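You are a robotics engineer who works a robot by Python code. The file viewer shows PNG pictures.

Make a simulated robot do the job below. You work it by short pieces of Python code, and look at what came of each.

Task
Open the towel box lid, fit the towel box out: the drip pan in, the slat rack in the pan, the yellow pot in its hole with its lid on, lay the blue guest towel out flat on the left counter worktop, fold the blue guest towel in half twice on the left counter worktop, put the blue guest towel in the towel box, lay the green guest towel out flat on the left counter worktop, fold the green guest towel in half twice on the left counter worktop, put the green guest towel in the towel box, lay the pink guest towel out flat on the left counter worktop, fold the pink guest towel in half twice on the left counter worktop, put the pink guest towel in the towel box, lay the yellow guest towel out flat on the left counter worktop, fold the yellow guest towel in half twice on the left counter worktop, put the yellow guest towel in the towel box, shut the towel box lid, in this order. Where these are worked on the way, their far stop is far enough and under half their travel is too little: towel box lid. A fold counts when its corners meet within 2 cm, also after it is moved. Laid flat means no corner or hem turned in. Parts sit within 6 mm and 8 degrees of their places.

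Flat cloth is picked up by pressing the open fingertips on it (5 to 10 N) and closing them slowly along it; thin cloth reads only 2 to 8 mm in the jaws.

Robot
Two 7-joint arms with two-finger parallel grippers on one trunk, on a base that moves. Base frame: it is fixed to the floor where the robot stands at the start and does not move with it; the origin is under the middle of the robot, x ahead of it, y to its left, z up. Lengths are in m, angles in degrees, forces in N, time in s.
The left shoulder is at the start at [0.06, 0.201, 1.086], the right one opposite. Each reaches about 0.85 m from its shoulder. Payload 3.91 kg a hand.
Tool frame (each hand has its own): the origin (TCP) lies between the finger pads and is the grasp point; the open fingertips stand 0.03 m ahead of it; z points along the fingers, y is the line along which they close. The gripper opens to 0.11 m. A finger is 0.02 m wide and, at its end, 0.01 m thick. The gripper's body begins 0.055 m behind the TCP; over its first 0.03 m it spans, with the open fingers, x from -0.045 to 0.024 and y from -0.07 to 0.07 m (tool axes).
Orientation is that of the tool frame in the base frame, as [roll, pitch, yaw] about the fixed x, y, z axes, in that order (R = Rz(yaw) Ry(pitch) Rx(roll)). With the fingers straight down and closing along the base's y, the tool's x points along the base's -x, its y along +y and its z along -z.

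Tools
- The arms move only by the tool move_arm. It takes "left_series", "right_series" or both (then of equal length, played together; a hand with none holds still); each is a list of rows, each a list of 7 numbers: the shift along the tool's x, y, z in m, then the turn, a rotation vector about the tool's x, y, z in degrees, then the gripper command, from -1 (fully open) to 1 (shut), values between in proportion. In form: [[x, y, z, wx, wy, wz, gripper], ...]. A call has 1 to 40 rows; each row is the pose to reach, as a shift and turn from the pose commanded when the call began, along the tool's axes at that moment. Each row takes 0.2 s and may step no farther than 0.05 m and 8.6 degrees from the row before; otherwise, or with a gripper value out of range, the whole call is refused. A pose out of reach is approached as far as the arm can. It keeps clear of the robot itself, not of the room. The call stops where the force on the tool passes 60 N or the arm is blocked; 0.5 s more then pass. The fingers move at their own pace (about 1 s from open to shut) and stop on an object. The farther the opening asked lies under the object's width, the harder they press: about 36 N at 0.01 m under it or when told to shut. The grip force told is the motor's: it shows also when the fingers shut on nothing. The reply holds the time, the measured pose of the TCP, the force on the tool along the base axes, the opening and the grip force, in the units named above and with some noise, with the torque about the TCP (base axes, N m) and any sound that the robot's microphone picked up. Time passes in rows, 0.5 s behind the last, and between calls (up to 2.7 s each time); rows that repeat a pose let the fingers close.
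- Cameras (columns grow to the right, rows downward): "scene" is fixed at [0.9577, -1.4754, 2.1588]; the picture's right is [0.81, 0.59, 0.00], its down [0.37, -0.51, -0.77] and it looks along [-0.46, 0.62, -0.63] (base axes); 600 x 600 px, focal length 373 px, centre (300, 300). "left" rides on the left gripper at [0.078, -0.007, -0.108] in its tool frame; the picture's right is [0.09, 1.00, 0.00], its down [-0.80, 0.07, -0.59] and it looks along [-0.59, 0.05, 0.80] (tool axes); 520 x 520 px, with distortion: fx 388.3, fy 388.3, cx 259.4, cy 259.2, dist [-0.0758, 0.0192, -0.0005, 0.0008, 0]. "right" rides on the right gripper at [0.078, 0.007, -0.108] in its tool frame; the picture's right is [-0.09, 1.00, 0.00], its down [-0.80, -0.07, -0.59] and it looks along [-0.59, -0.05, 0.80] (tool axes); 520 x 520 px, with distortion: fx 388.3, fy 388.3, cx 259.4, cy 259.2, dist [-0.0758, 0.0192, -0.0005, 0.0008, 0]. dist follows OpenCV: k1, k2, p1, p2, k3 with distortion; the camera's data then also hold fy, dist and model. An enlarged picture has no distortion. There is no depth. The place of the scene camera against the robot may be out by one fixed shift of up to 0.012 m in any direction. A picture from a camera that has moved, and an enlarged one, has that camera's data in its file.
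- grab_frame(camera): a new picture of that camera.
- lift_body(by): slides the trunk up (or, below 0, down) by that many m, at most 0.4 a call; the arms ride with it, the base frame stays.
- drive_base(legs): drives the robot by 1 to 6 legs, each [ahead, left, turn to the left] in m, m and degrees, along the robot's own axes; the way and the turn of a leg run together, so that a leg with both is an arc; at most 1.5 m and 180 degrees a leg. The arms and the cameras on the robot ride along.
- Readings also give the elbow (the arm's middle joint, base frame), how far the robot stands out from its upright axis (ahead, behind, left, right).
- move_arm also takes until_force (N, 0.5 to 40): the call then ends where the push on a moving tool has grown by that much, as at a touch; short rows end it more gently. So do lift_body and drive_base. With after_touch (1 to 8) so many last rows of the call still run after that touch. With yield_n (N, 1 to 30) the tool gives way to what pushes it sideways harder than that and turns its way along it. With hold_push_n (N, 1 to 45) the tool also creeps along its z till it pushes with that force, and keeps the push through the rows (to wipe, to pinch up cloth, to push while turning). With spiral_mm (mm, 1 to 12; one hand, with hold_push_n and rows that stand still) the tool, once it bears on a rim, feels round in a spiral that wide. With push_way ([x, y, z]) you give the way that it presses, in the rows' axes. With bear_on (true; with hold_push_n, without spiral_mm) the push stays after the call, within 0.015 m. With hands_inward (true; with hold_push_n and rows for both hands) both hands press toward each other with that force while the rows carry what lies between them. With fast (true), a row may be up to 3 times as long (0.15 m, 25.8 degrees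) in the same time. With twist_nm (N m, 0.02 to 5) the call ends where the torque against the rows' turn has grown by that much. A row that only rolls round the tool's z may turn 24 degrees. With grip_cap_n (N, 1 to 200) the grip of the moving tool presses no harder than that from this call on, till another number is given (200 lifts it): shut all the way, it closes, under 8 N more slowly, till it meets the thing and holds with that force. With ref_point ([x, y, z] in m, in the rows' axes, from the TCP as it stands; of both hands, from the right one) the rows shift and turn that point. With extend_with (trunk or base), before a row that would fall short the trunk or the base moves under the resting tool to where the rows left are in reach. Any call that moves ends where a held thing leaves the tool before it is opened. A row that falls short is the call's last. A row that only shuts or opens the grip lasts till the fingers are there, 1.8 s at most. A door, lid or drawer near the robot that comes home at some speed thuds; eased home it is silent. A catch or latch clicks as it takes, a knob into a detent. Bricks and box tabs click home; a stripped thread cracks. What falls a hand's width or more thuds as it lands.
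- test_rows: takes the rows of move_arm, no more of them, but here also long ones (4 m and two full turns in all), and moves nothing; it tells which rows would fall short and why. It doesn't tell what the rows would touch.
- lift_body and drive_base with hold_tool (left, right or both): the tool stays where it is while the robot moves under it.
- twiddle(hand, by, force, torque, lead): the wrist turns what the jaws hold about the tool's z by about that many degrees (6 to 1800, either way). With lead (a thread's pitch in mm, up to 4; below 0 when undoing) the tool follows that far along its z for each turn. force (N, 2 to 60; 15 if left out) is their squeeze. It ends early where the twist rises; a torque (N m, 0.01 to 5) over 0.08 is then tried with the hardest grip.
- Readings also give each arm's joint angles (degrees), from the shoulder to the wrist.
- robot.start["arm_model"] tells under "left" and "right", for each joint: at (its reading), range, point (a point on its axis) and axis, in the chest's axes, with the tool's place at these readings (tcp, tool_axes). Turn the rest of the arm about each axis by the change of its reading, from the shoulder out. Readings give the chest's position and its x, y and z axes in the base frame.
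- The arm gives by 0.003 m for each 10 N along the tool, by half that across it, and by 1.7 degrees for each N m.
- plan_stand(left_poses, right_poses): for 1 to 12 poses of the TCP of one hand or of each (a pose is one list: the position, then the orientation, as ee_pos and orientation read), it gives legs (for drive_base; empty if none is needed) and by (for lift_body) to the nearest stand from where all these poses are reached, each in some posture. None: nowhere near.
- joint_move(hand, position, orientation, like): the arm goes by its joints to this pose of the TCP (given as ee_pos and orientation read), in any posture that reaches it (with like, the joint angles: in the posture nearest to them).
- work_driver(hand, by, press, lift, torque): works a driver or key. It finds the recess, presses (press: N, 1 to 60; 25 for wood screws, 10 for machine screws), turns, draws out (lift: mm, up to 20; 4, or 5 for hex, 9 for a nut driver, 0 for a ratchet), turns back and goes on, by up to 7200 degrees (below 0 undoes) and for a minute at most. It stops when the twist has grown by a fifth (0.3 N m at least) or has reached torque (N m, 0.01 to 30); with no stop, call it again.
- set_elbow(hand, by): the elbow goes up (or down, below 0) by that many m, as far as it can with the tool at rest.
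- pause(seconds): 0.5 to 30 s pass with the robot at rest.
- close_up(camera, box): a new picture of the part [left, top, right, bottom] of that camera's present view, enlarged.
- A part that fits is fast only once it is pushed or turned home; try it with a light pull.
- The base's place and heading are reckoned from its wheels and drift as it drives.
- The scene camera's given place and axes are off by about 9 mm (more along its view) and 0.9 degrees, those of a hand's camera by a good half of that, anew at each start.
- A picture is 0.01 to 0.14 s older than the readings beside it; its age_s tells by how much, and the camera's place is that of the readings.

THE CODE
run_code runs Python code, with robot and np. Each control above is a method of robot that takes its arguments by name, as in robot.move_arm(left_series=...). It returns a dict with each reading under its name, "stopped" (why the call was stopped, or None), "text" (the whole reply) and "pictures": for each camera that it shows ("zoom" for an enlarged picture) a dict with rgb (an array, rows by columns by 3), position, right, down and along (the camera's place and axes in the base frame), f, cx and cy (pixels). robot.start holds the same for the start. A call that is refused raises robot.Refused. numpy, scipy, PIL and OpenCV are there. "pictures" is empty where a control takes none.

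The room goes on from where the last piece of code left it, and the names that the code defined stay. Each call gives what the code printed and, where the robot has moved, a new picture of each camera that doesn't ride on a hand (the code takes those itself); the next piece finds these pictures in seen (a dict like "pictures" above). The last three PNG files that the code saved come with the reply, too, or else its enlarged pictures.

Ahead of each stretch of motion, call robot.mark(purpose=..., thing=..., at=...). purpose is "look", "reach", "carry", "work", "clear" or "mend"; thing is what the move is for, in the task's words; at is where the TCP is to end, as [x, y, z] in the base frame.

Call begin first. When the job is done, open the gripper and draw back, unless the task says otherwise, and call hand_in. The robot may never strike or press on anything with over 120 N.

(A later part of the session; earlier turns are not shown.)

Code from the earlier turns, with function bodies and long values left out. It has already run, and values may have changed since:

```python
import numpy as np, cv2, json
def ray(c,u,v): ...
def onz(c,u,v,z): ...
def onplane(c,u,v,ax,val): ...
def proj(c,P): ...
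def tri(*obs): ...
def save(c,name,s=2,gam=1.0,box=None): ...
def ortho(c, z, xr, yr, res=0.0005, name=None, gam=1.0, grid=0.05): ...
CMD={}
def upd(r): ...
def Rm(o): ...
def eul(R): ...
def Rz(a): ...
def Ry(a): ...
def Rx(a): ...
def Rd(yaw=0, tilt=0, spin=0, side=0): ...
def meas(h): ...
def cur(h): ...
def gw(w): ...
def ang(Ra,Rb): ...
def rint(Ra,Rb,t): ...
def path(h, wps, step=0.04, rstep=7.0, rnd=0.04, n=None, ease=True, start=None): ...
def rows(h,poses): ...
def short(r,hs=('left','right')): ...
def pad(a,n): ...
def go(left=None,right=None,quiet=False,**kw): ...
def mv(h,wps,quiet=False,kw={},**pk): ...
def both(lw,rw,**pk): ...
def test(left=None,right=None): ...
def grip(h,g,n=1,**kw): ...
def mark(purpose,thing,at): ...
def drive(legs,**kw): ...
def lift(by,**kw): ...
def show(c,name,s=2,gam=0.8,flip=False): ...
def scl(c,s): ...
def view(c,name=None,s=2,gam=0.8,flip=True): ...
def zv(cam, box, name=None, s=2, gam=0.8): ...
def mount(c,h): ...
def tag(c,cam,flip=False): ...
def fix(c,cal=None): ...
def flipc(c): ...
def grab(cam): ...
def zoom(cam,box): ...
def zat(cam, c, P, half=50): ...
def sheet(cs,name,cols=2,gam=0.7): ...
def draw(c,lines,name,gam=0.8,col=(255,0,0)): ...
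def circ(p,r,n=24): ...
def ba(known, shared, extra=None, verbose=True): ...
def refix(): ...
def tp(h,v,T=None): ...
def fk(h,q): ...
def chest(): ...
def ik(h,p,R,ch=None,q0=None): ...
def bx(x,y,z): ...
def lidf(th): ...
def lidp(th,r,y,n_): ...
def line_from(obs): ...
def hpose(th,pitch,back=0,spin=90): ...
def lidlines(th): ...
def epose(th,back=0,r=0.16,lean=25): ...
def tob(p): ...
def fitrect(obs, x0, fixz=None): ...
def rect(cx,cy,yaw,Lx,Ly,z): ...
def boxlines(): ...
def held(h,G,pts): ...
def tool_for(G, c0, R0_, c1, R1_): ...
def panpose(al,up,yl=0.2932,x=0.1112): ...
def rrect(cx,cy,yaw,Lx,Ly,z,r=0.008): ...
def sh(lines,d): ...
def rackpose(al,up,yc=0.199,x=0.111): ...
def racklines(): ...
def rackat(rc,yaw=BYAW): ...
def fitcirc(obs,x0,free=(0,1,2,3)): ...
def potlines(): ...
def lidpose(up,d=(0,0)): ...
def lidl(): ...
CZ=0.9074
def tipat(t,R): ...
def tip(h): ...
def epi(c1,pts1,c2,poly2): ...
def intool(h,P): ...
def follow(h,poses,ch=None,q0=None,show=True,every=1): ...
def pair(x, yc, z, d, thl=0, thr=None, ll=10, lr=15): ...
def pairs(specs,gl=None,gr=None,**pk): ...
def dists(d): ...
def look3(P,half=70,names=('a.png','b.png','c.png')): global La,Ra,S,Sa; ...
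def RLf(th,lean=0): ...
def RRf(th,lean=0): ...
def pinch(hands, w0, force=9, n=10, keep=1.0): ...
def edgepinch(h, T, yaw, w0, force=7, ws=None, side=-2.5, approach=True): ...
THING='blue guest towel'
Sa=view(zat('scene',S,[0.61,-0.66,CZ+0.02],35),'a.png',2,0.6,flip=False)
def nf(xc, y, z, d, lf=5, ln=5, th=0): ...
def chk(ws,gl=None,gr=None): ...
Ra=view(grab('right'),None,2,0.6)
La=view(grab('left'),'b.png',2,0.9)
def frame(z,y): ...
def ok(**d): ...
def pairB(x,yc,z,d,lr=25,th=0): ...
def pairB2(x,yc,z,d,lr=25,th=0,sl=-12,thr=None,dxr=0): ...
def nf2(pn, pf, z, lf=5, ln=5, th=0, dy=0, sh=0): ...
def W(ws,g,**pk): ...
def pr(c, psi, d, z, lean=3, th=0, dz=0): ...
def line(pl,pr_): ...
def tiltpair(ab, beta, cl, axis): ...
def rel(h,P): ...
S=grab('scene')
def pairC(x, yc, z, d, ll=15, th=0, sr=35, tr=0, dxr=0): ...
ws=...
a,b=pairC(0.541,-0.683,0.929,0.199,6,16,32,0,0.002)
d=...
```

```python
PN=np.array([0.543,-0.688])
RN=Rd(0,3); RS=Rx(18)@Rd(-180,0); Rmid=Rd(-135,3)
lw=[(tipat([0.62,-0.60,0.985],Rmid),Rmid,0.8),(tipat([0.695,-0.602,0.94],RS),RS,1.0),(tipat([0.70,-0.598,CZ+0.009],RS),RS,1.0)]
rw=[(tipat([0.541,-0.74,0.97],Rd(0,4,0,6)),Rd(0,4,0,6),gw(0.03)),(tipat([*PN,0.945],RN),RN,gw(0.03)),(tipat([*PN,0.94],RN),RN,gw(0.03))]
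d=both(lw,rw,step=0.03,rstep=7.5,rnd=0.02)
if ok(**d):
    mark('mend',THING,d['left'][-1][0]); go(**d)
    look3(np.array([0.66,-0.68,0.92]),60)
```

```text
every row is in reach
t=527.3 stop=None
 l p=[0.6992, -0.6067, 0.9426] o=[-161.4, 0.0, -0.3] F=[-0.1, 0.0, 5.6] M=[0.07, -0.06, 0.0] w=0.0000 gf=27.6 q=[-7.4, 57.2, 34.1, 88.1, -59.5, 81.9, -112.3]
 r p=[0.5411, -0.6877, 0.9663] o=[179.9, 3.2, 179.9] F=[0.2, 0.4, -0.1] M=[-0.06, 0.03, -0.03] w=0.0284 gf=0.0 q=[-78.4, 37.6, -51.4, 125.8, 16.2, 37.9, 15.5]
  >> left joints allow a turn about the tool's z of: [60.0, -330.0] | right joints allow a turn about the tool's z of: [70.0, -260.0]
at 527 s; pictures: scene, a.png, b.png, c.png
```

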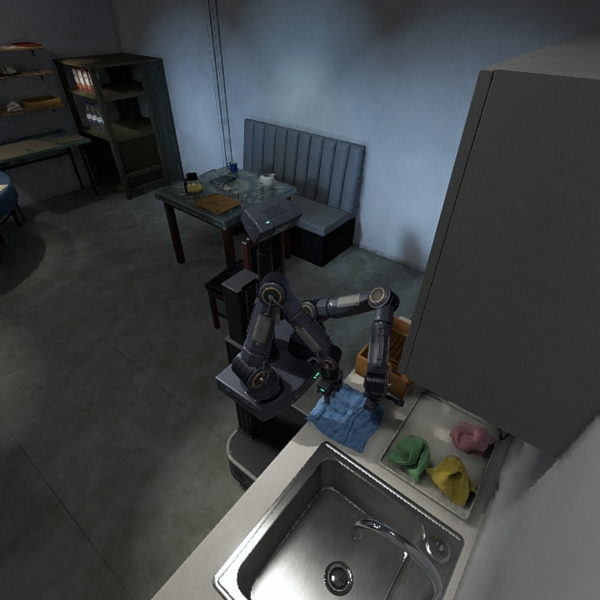

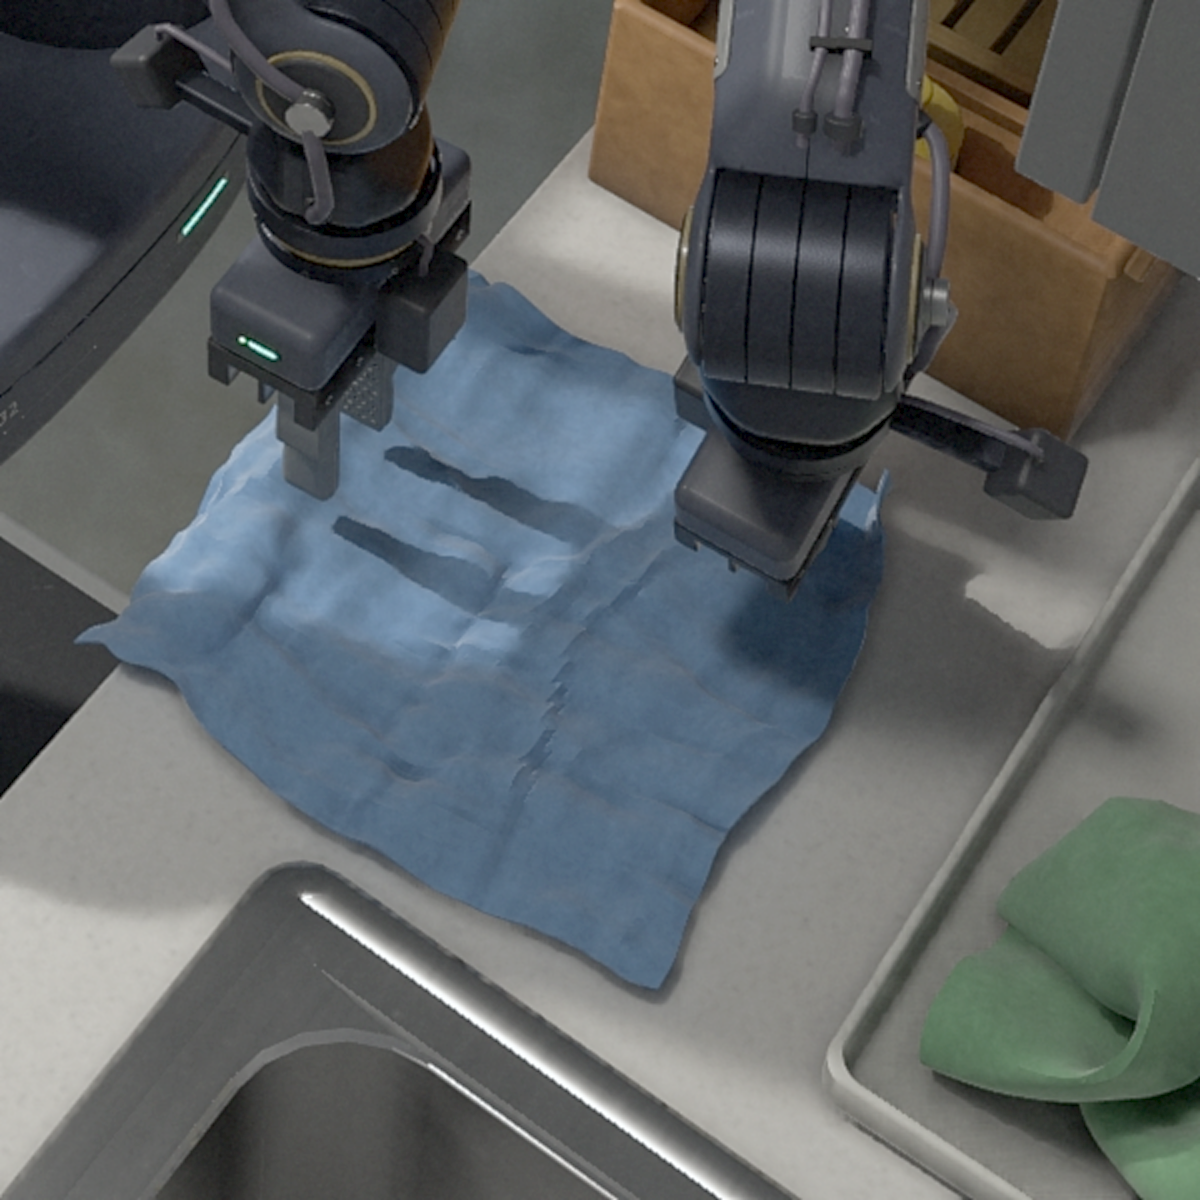

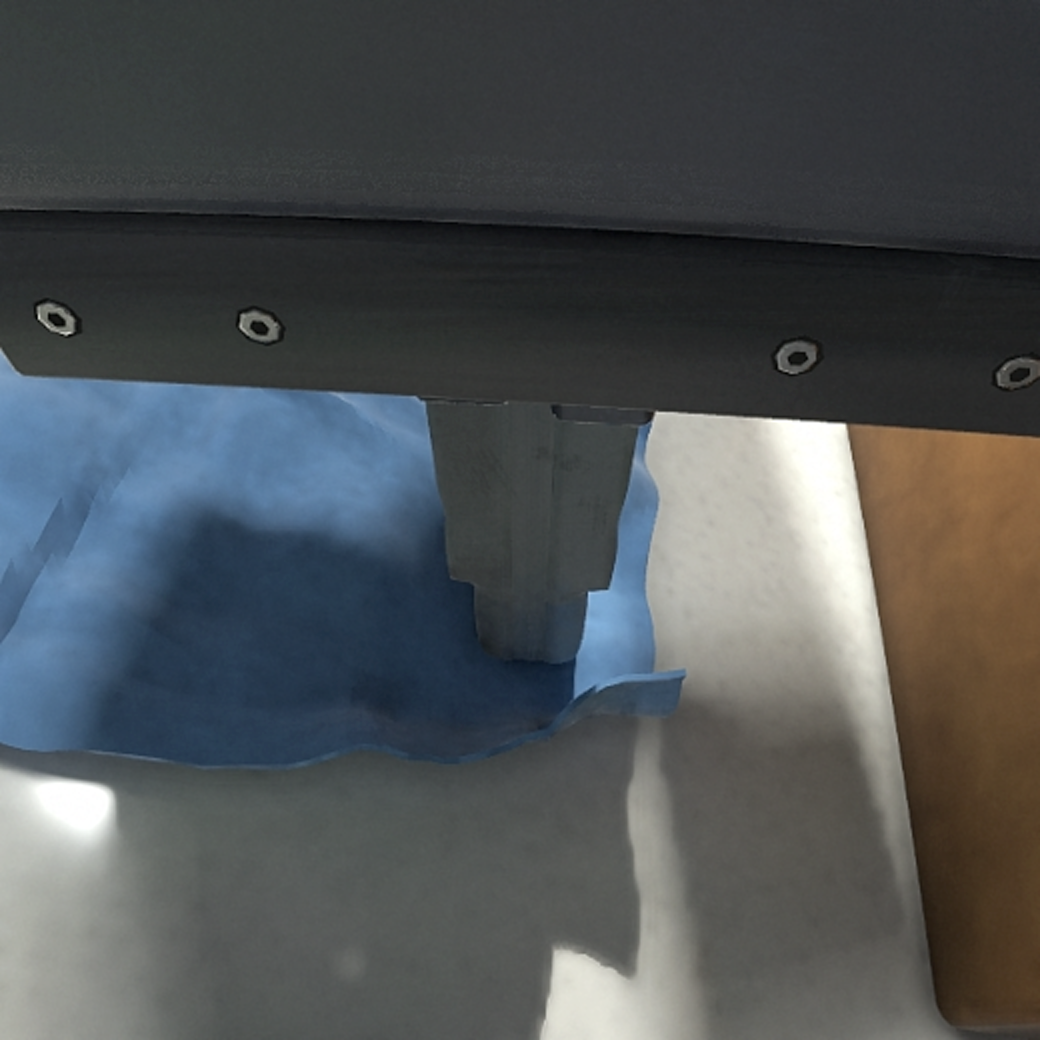

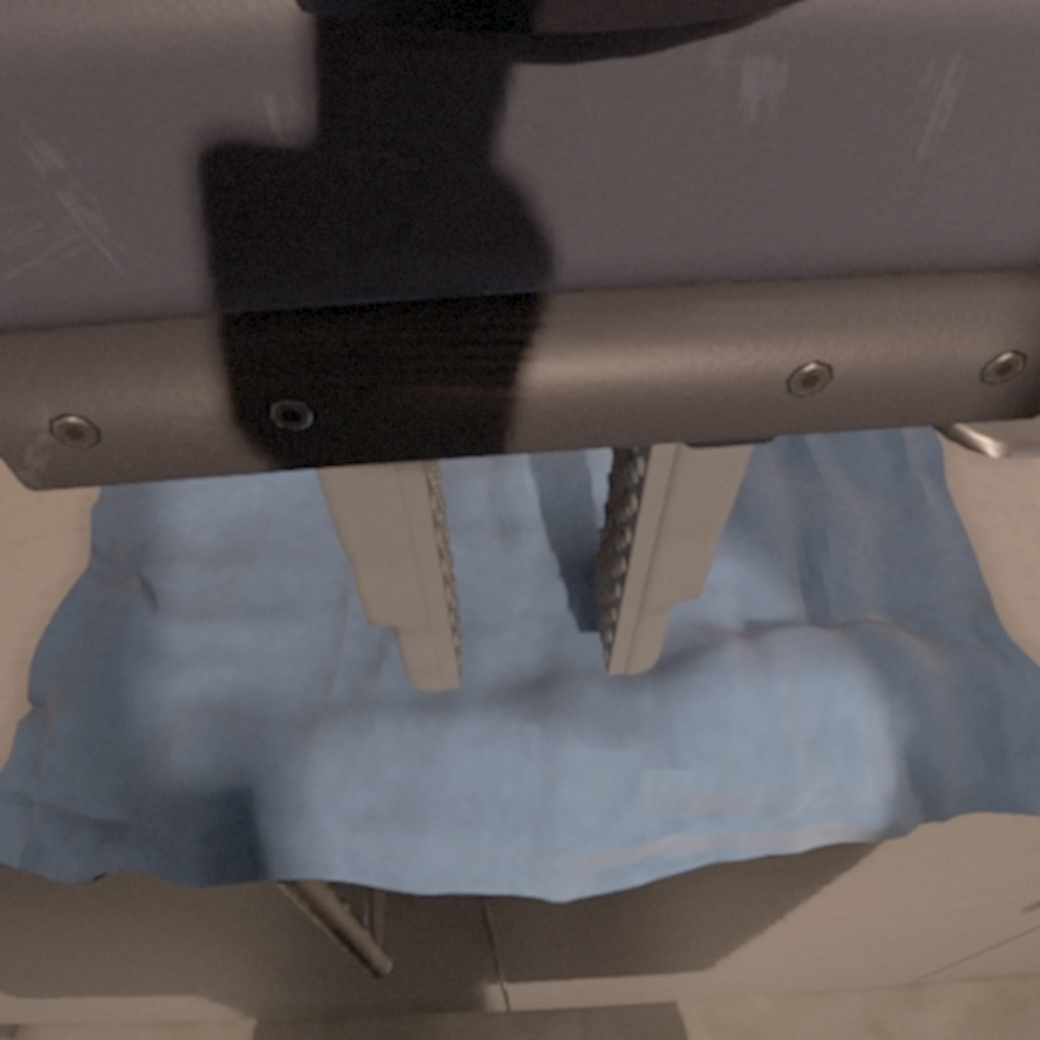

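```python
print(onz(Ra,560,902,CZ+0.006),onz(Ra,30,700,CZ+0.005),onz(Ra,1020,655,CZ+0.005),tri((La,684,670),(Sa,885,470)),tip('left'))
PN=np.array([0.541,-0.689])
pl,Rl=meas('left'); CMD.clear()
go(left=[(pl+[0,0,0.003],Rl,1.0)]*3,right=path('right',[(tipat([*PN,CZ+0.0045],RN),RN,gw(0.03))],n=3))
t0=tip('left'); print(t0,tip('right'))
T1=np.array([0.735,-0.574,0.9165])
mark('mend',THING,tipat(T1,RS))
mv('left',[(tipat(T1,RS),RS,1.0)],step=0.009)
look3(np.array([0.66,-0.68,0.92]),60)
```

```text
[ 0.496  -0.6892  0.9134] [ 0.551  -0.5691  0.9124] [ 0.5395 -0.8087  0.9124] (array([ 0.725 , -0.5863,  0.9525]), [0.0011, 0.0011]) [ 0.6993 -0.5971  0.9142]
t=528.6 stop=None
 l p=[0.6988, -0.6064, 0.9441] o=[-161.5, 0.1, -0.2] F=[-0.3, -0.3, -0.4] M=[0.05, -0.04, 0.0] w=0.0000 gf=28.0 q=[-7.3, 57.0, 34.2, 88.2, -59.3, 82.1, -112.4]
 r p=[0.5398, -0.689, 0.9424] o=[-180.0, 3.0, 179.9] F=[0.2, 0.2, 0.0] M=[-0.05, 0.03, -0.02] w=0.0284 gf=0.1 q=[-75.1, 40.9, -48.5, 127.2, 20.1, 33.3, 12.2]
  >> left joints allow a turn about the tool's z of: [60.0, -330.0] | right joints allow a turn about the tool's z of: [200.0, -260.0]
[ 0.6988 -0.5969  0.9157] [ 0.5414 -0.689   0.9124]
t=531.2 stop=None
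 l p=[0.7355, -0.5844, 0.9434] o=[-162.2, 0.3, -0.2] F=[-0.6, -0.5, 0.0] M=[0.09, -0.06, -0.01] w=0.0000 gf=28.3 q=[-3.7, 58.2, 34.5, 82.7, -61.0, 82.9, -118.8]
  >> left joints allow a turn about the tool's z of: [60.0, -330.0]
at 531 s; pictures: scene, a.png, b.png, c.png
```

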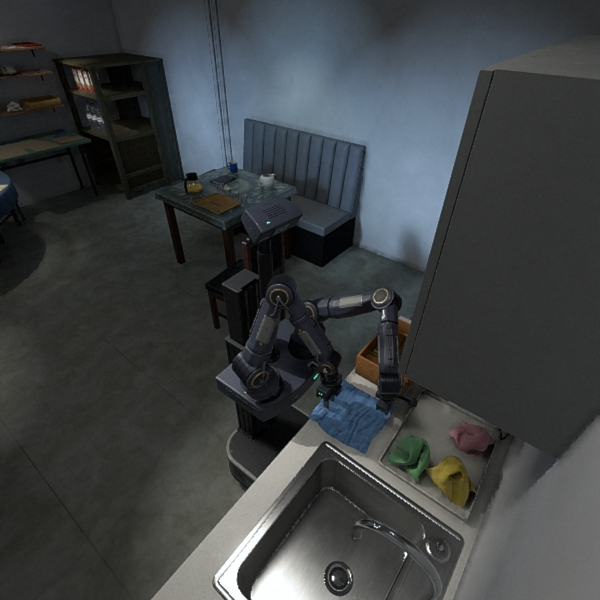

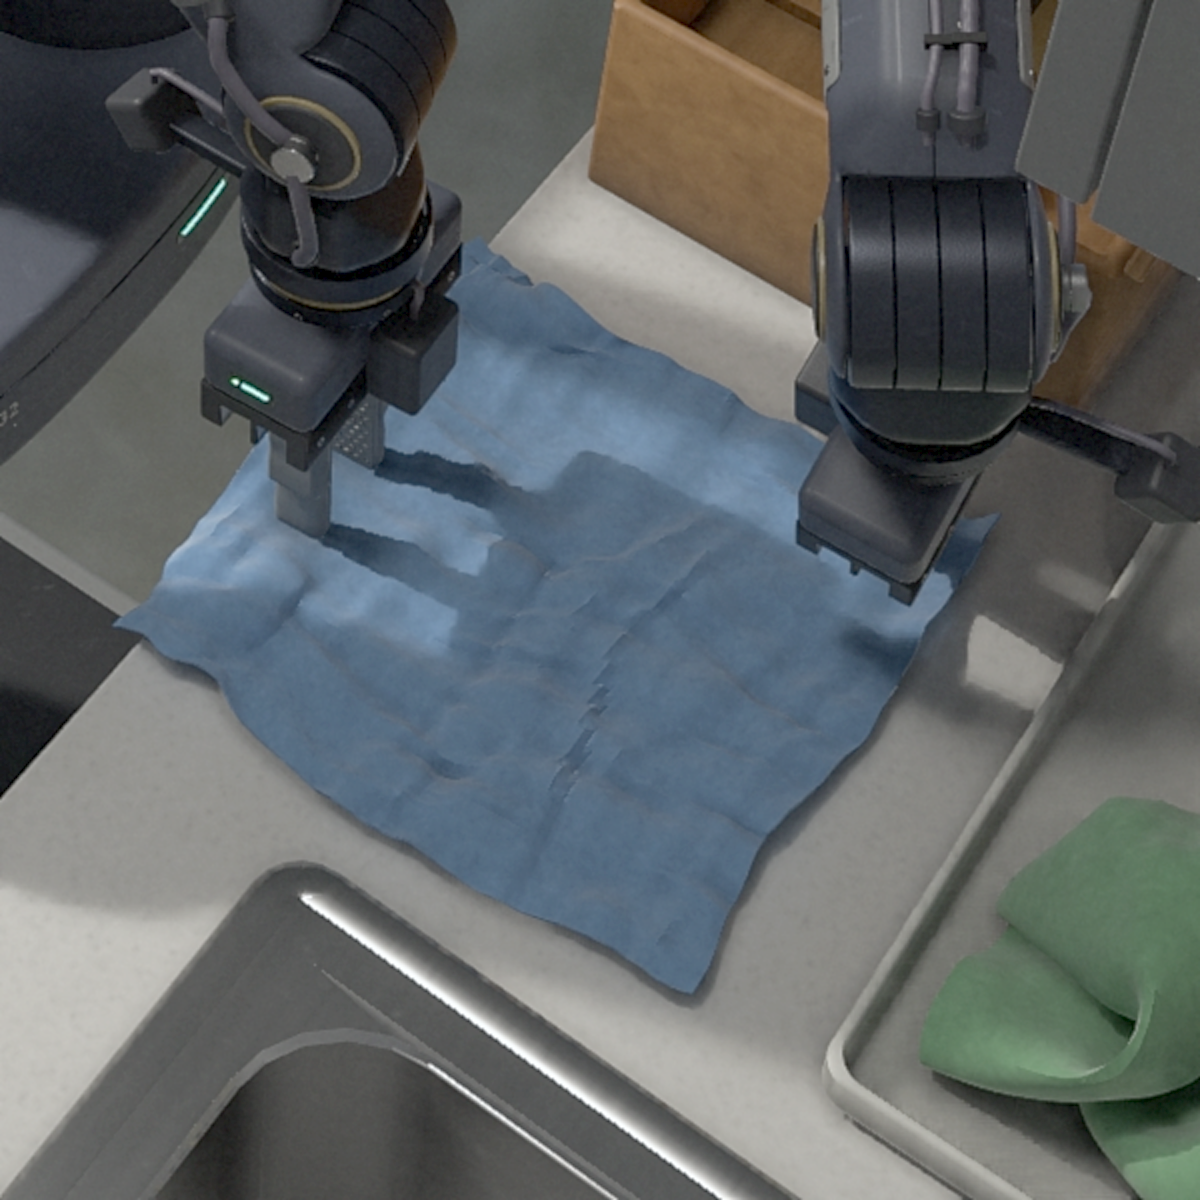

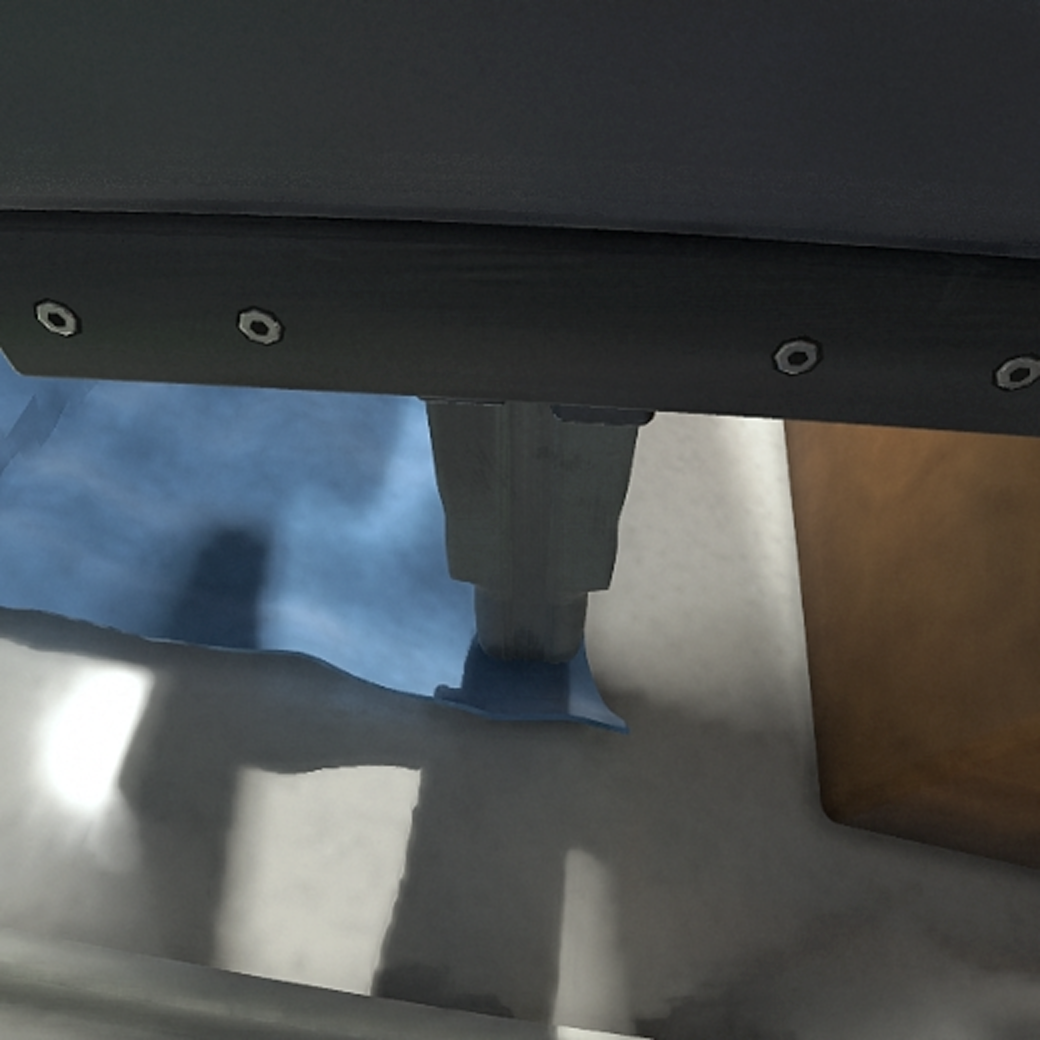

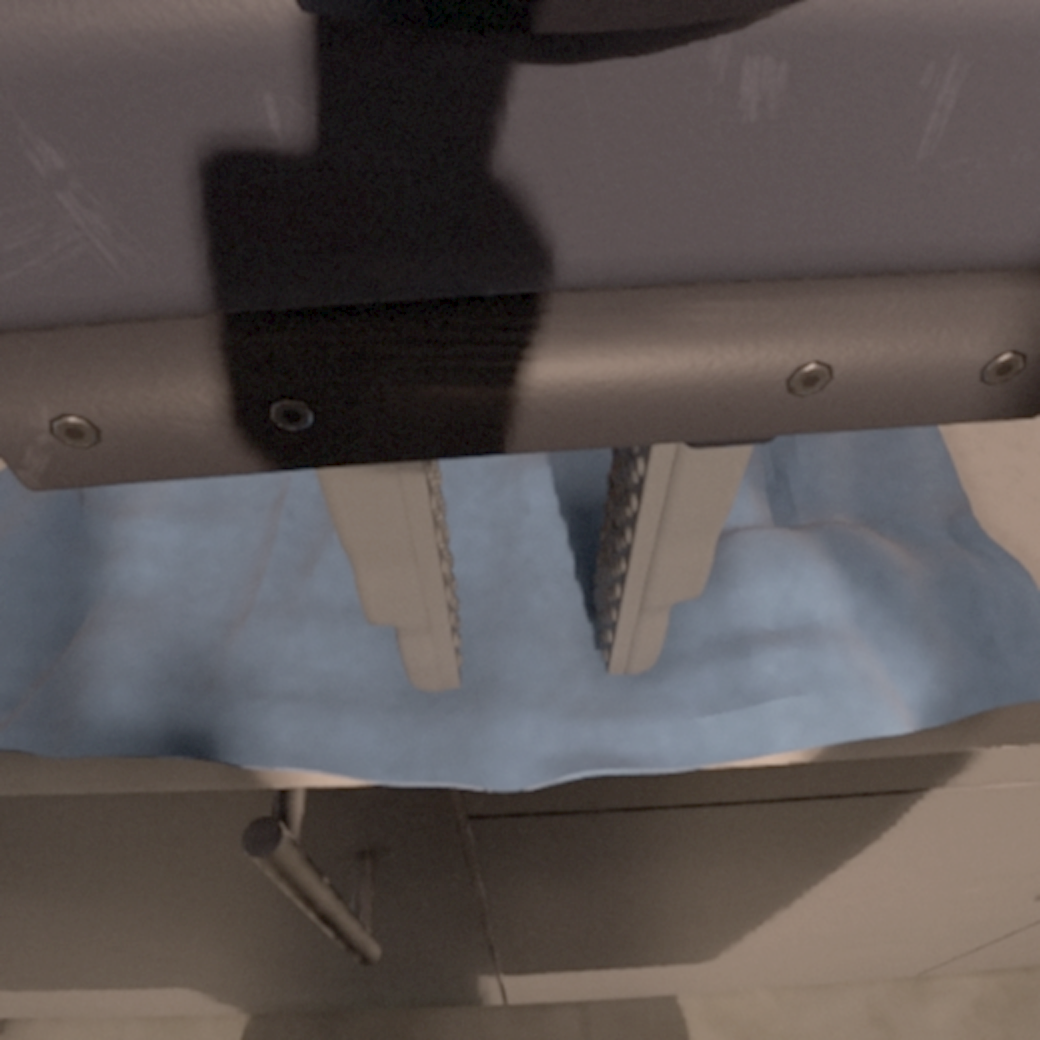

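```python
T2=np.array([0.738,-0.571,0.9135])
mark('mend',THING,tipat(T2,RS)); go(left=[(tipat(T2,RS),RS,1.0)]*2)
RF=Rd(-180,3)
mark('reach',THING,tipat([0.742,-0.68,CZ+0.045],RF))
mv('left',[(tipat([0.738,-0.575,0.945],RS),RS,1.0),(tipat([0.742,-0.68,CZ+0.05],RF),RF,gw(0.03))],step=0.03,rnd=0.02)
look3(np.array([0.66,-0.68,0.92]),60)
```

```text
t=531.9 stop=None
 l p=[0.7379, -0.5812, 0.9428] o=[-162.3, 0.3, -0.2] F=[-1.9, -0.5, 6.6] M=[0.0, -0.04, -0.02] w=0.0000 gf=28.1 q=[-3.3, 58.2, 34.4, 82.4, -61.2, 82.7, -119.3]
  >> left joints allow a turn about the tool's z of: [50.0, -330.0]
t=533.4 stop=None
 l p=[0.7441, -0.68, 0.9854] o=[179.6, 3.4, 0.0] F=[-0.8, -0.2, -0.2] M=[0.04, -0.11, 0.01] w=0.0302 gf=0.0 q=[-6.4, 61.0, 42.1, 71.5, -50.7, 80.3, -122.2]
  >> left joints allow a turn about the tool's z of: [50.0, -340.0]
at 533 s; pictures: scene, a.png, b.png, c.png
```

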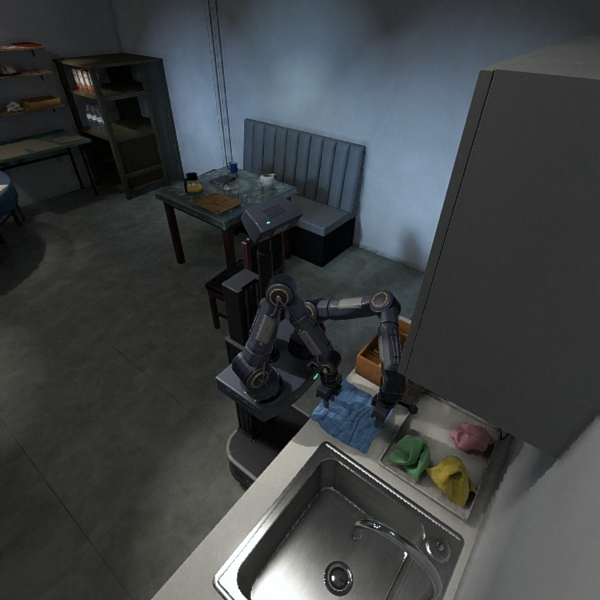

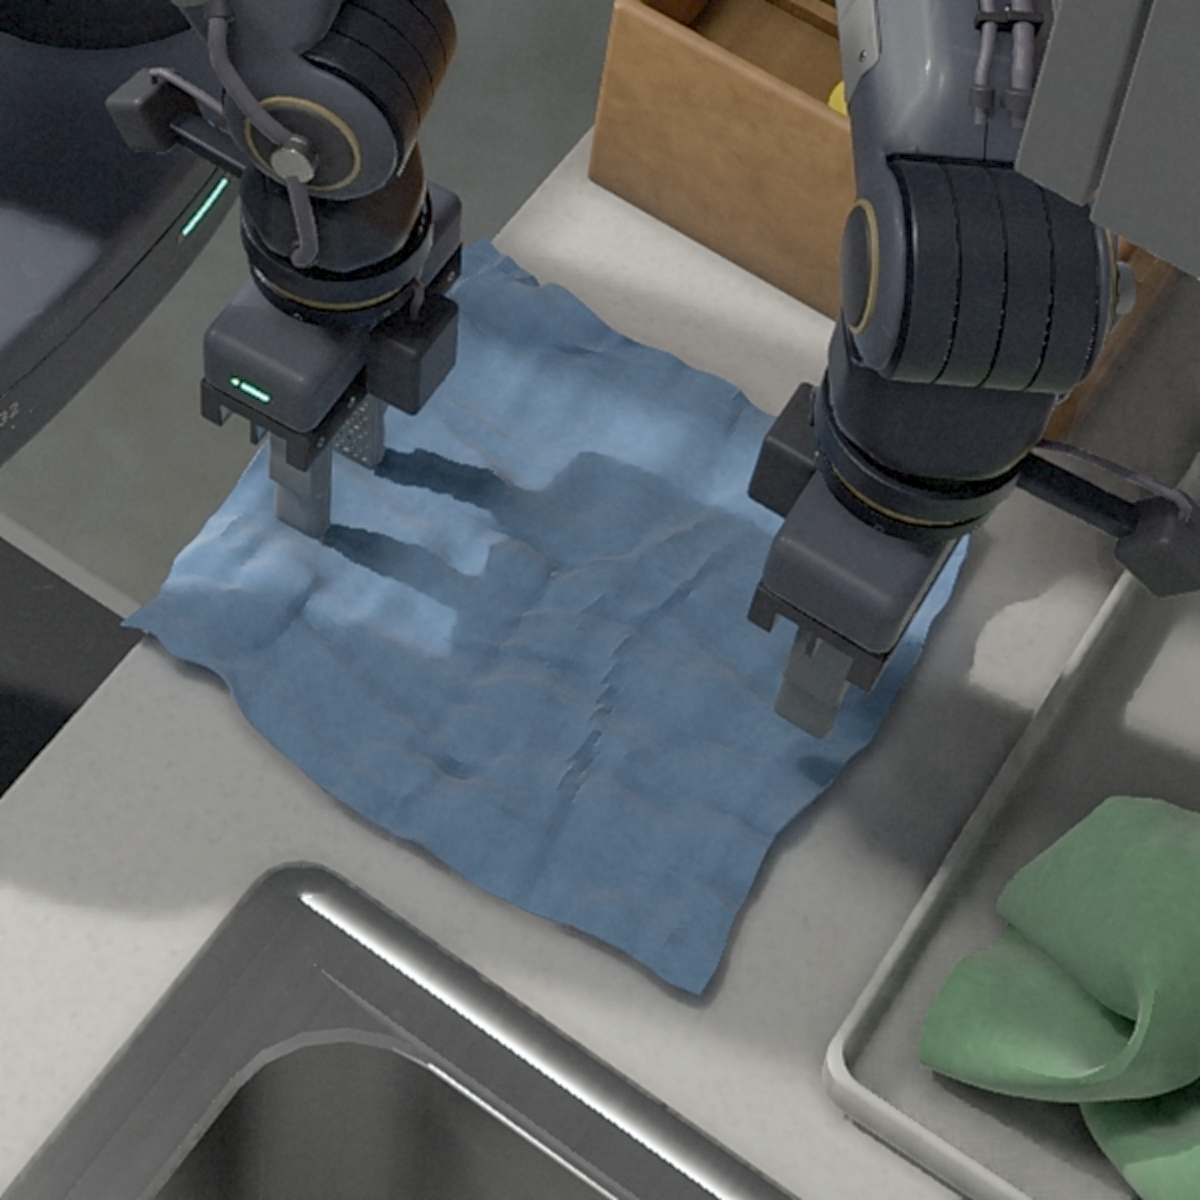

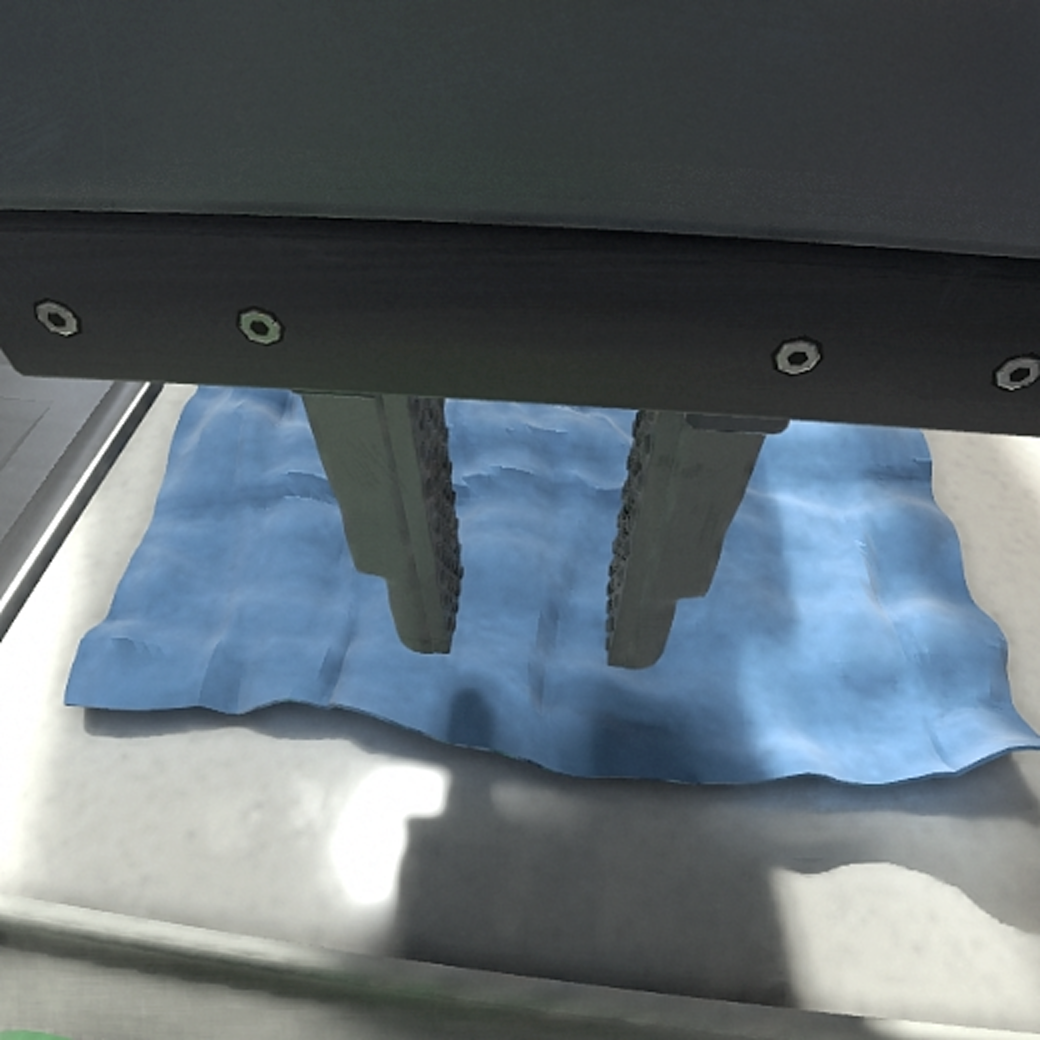

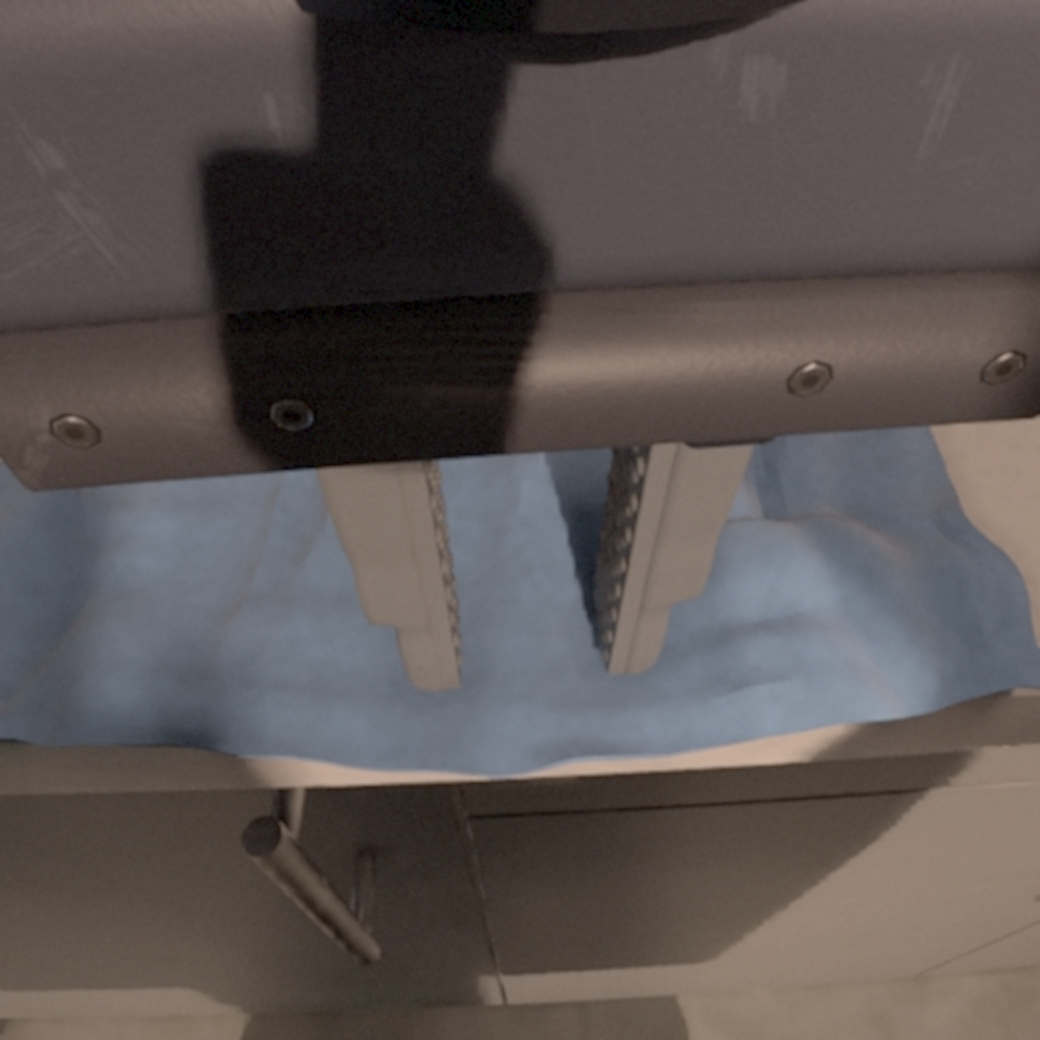

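```python
print('FR',tri((La,65,705),(Sa,701,993)),onz(La,65,705,CZ+0.006),onz(Sa,701,993,CZ+0.006))
print('FL~',onz(La,1039,745,CZ+0.012),onz(La,1050,748,CZ+0.012),'left side',[onz(La,*uv,CZ+0.005)[:2] for uv in [(1015,705),(965,580),(932,470)]])
print('right side',[onz(La,*uv,CZ+0.005)[:2] for uv in [(80,640),(135,550),(185,410)]])
print('far hem',[onz(La,*uv,CZ+0.005)[:2] for uv in [(330,705),(450,743),(540,767),(650,780)]], 'crease',onz(La,541,690,CZ+0.005))
print('near',onz(Sa,486,239,CZ+0.005),onz(Sa,120,626,CZ+0.005),onz(Ra,495,776,CZ+0.005),onz(Ra,1039,680,CZ+0.005))
print(tri((Sa,120,626),(Ra,1045,688)))
```

```text
FR (array([ 0.7595, -0.7947,  0.9189]), [0.0044, 0.0044]) [ 0.7525 -0.7983  0.9134] [ 0.7629 -0.7932  0.9134]
FL~ [ 0.7453 -0.5588  0.9194] [ 0.7459 -0.5563  0.9194] left side [array([ 0.7312, -0.5569]), array([ 0.692 , -0.5594]), array([ 0.6484, -0.5581])]
right side [array([ 0.7333, -0.8035]), array([ 0.7022, -0.8005]), array([ 0.6421, -0.8077])]
far hem [array([ 0.7452, -0.7311]), array([ 0.7523, -0.6996]), array([ 0.7564, -0.6775]), array([ 0.7575, -0.6514])] crease [ 0.7362 -0.6787  0.9124]
near [ 0.5328 -0.5537  0.9124] [ 0.516  -0.7942  0.9124] [ 0.5127 -0.6799  0.9124] [ 0.5205 -0.7925  0.9124]
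(array([ 0.5173, -0.7936,  0.9125]), [0.0015, 0.0015])
at 533 s; pictures: none, as the robot has not moved
```

```python
PN=np.array([0.537,-0.677]); PF=np.array([0.740,-0.676])
a,b=nf2(PN,PF,CZ+0.006,3,3)
d=both([a+(gw(0.03),)],[(tipat([0.54,-0.686,0.924],RN),RN,gw(0.03)),(tipat([0.537,-0.677,0.924],RN),RN,gw(0.03)),b+(gw(0.03),)],step=0.014,rnd=0.004)
mark('reach',THING,a[0]); go(**d,quiet=True)
a,b=nf2(PN,PF,CZ+0.004,3,3)
gs=[gw(0.03),gw(0.022),gw(0.014),1.0]
mark('work',THING,a[0]); go(left=[a+(g,) for g in gs],right=[b+(g,) for g in gs],hold_push_n=6); CMD.clear()
print(tip('left'),tip('right'))
look3(np.array([0.66,-0.68,0.92]),60)
```

```text
t=546.1 stop=None
 l p=[0.7415, -0.6766, 0.9421] o=[179.6, 2.9, 0.2] F=[-1.5, -1.8, 7.9] M=[0.01, -0.07, -0.01] w=0.0022 gf=35.8 q=[-4.4, 63.8, 40.9, 74.9, -53.8, 75.0, -120.2]
 r p=[0.5368, -0.6769, 0.9419] o=[179.8, 3.2, 180.0] F=[1.7, 0.9, 4.6] M=[0.02, -0.01, 0.0] w=0.0018 gf=36.1 q=[-76.1, 41.6, -47.2, 126.5, 20.5, 33.4, 14.0]
  >> left joints allow a turn about the tool's z of: [60.0, -340.0] | right joints allow a turn about the tool's z of: [150.0, -260.0]
[ 0.74   -0.6768  0.9121] [ 0.5385 -0.6768  0.9119]
at 546 s; pictures: scene, a.png, b.png, c.png
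```

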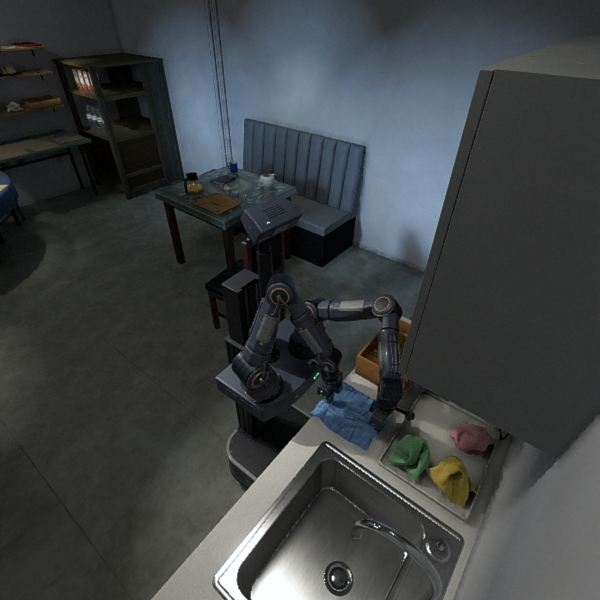

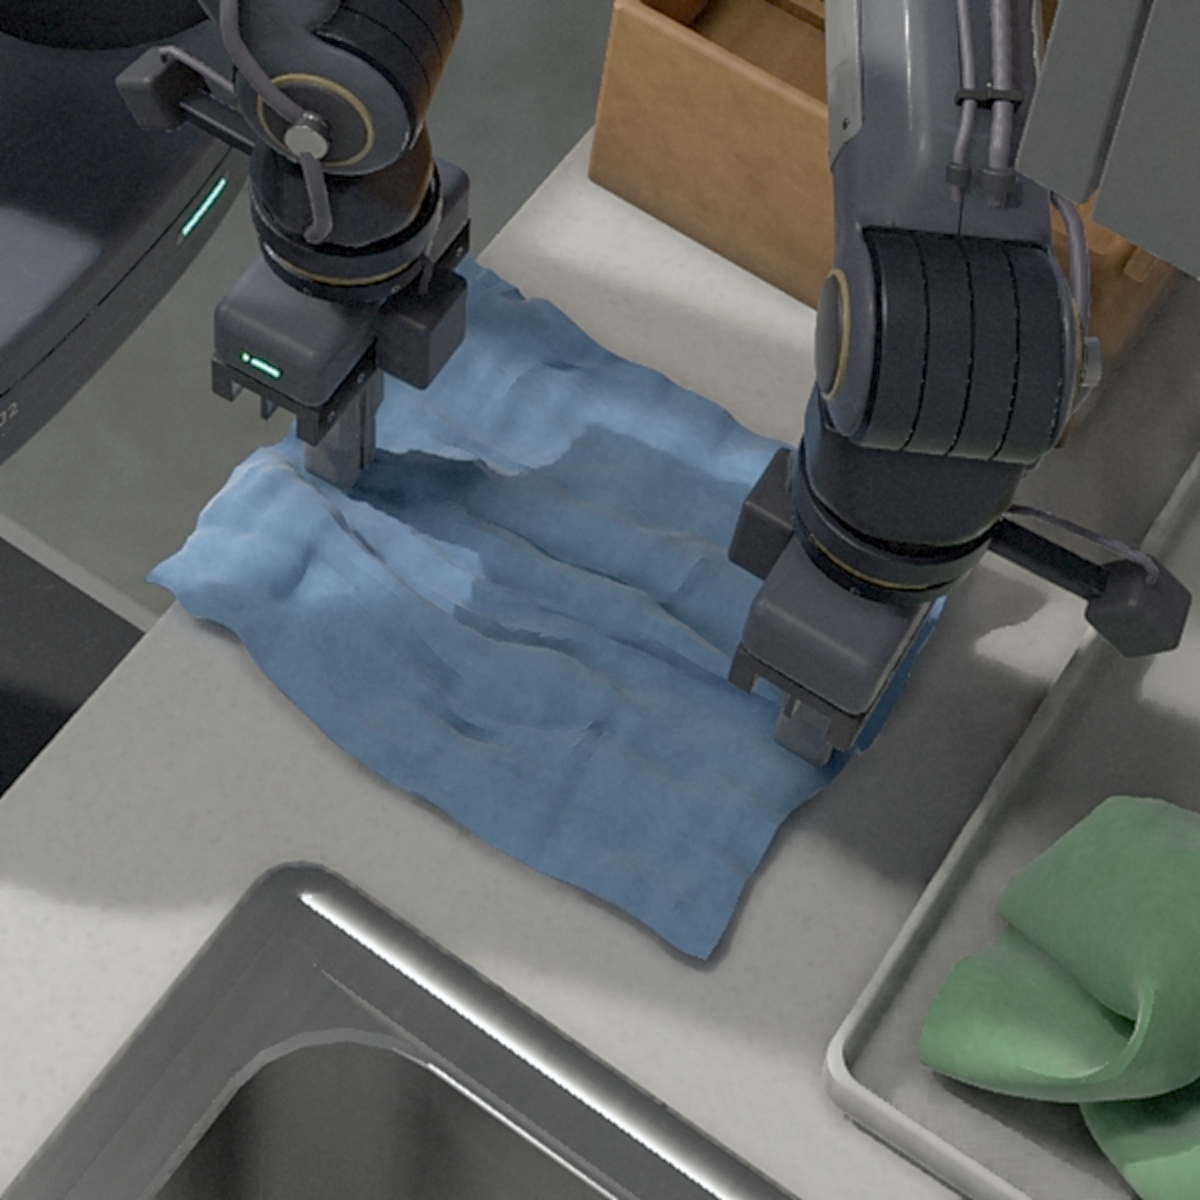

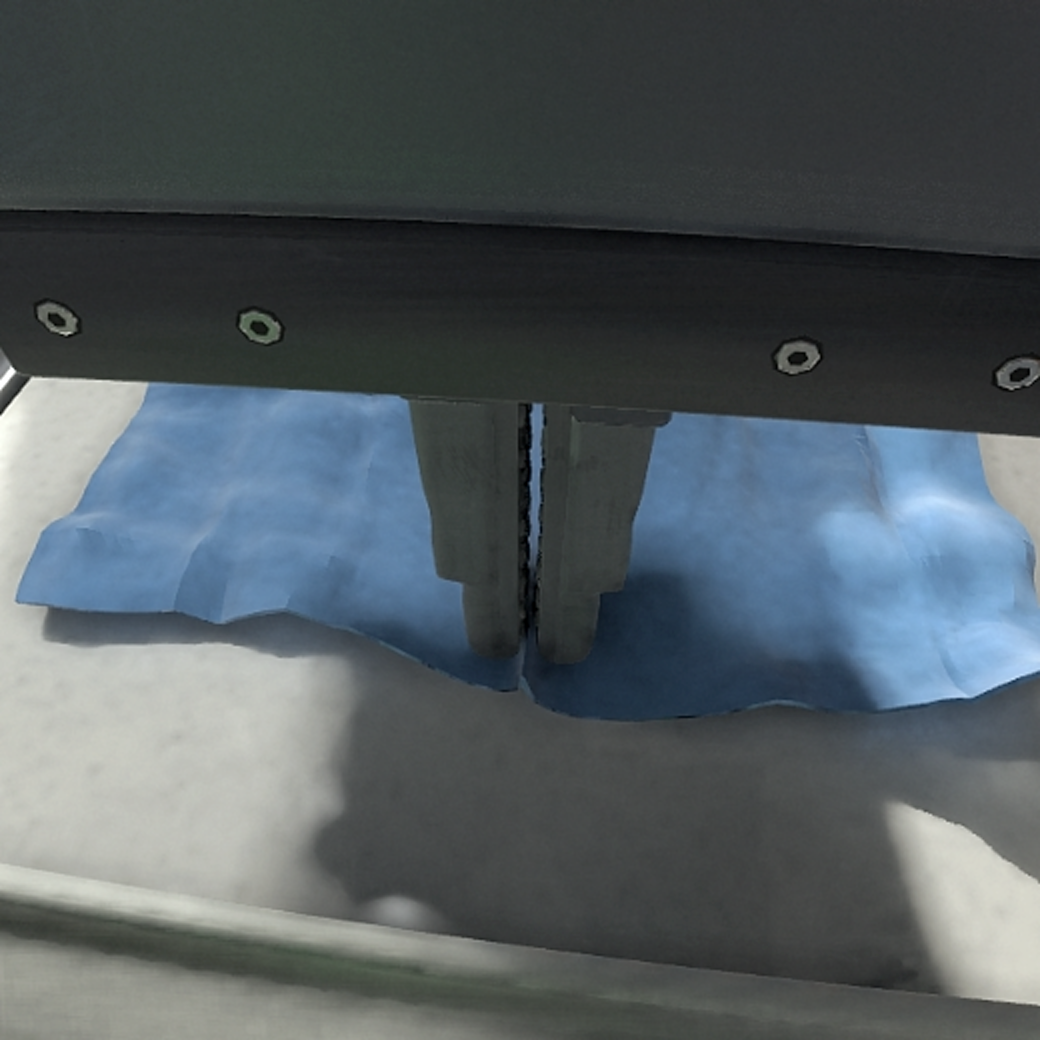

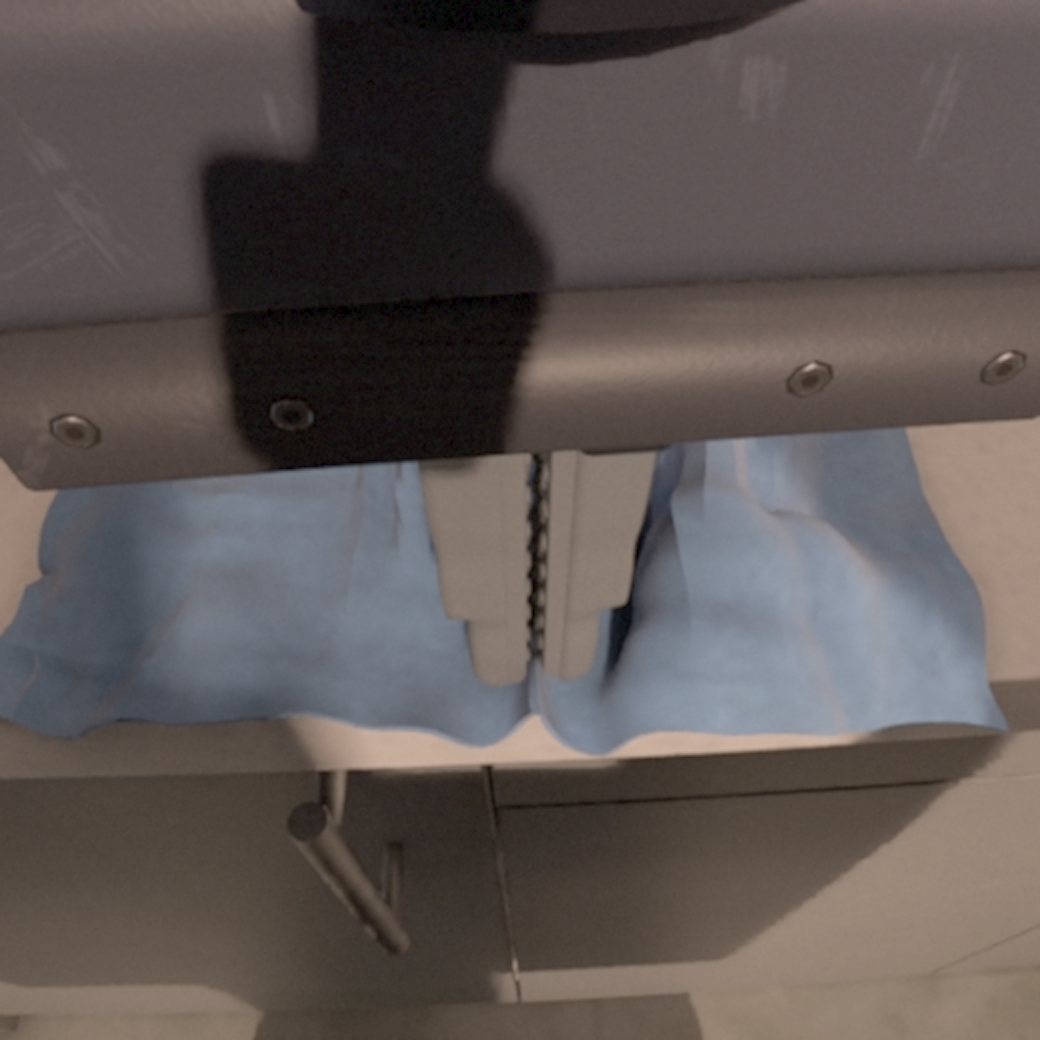

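```python
PN=tip('right')[:2]; PF=tip('left')[:2]
ws=[nf2(PN,PF,CZ+0.14,3,3,sh=0.003)]
d=W(ws,1.0,step=0.025)
if ok(**d):
    mark('work',THING,ws[-1][0][0]); go(**d)
    S=grab('scene'); Sa=view(zat('scene',S,np.array([0.64,-0.68,0.98]),45),'a.png',2,0.6,flip=False)
    Lz=zv('left',[380,620,700,940],'b.png',2,0.8); Rz_=zv('right',[380,620,700,940],'c.png',2,0.6)
```

```text
every row is in reach
t=548.5 stop=None
 l p=[0.741, -0.6771, 1.0749] o=[-179.9, 3.4, 0.3] F=[-0.6, -0.4, 0.0] M=[0.07, -0.08, -0.01] w=0.0022 gf=36.0 q=[-9.9, 55.1, 44.4, 64.7, -46.5, 91.3, -124.6]
 r p=[0.5382, -0.6762, 1.0756] o=[-179.8, 2.7, 179.9] F=[0.3, 0.2, -0.8] M=[-0.02, 0.04, -0.02] w=0.0018 gf=35.9 q=[-94.8, 27.5, -64.0, 115.1, 6.8, 60.9, 25.6]
  >> left joints allow a turn about the tool's z of: [50.0, -330.0] | right joints allow a turn about the tool's z of: [60.0, -220.0]
at 549 s; pictures: scene, a.png, b.png, c.png
```

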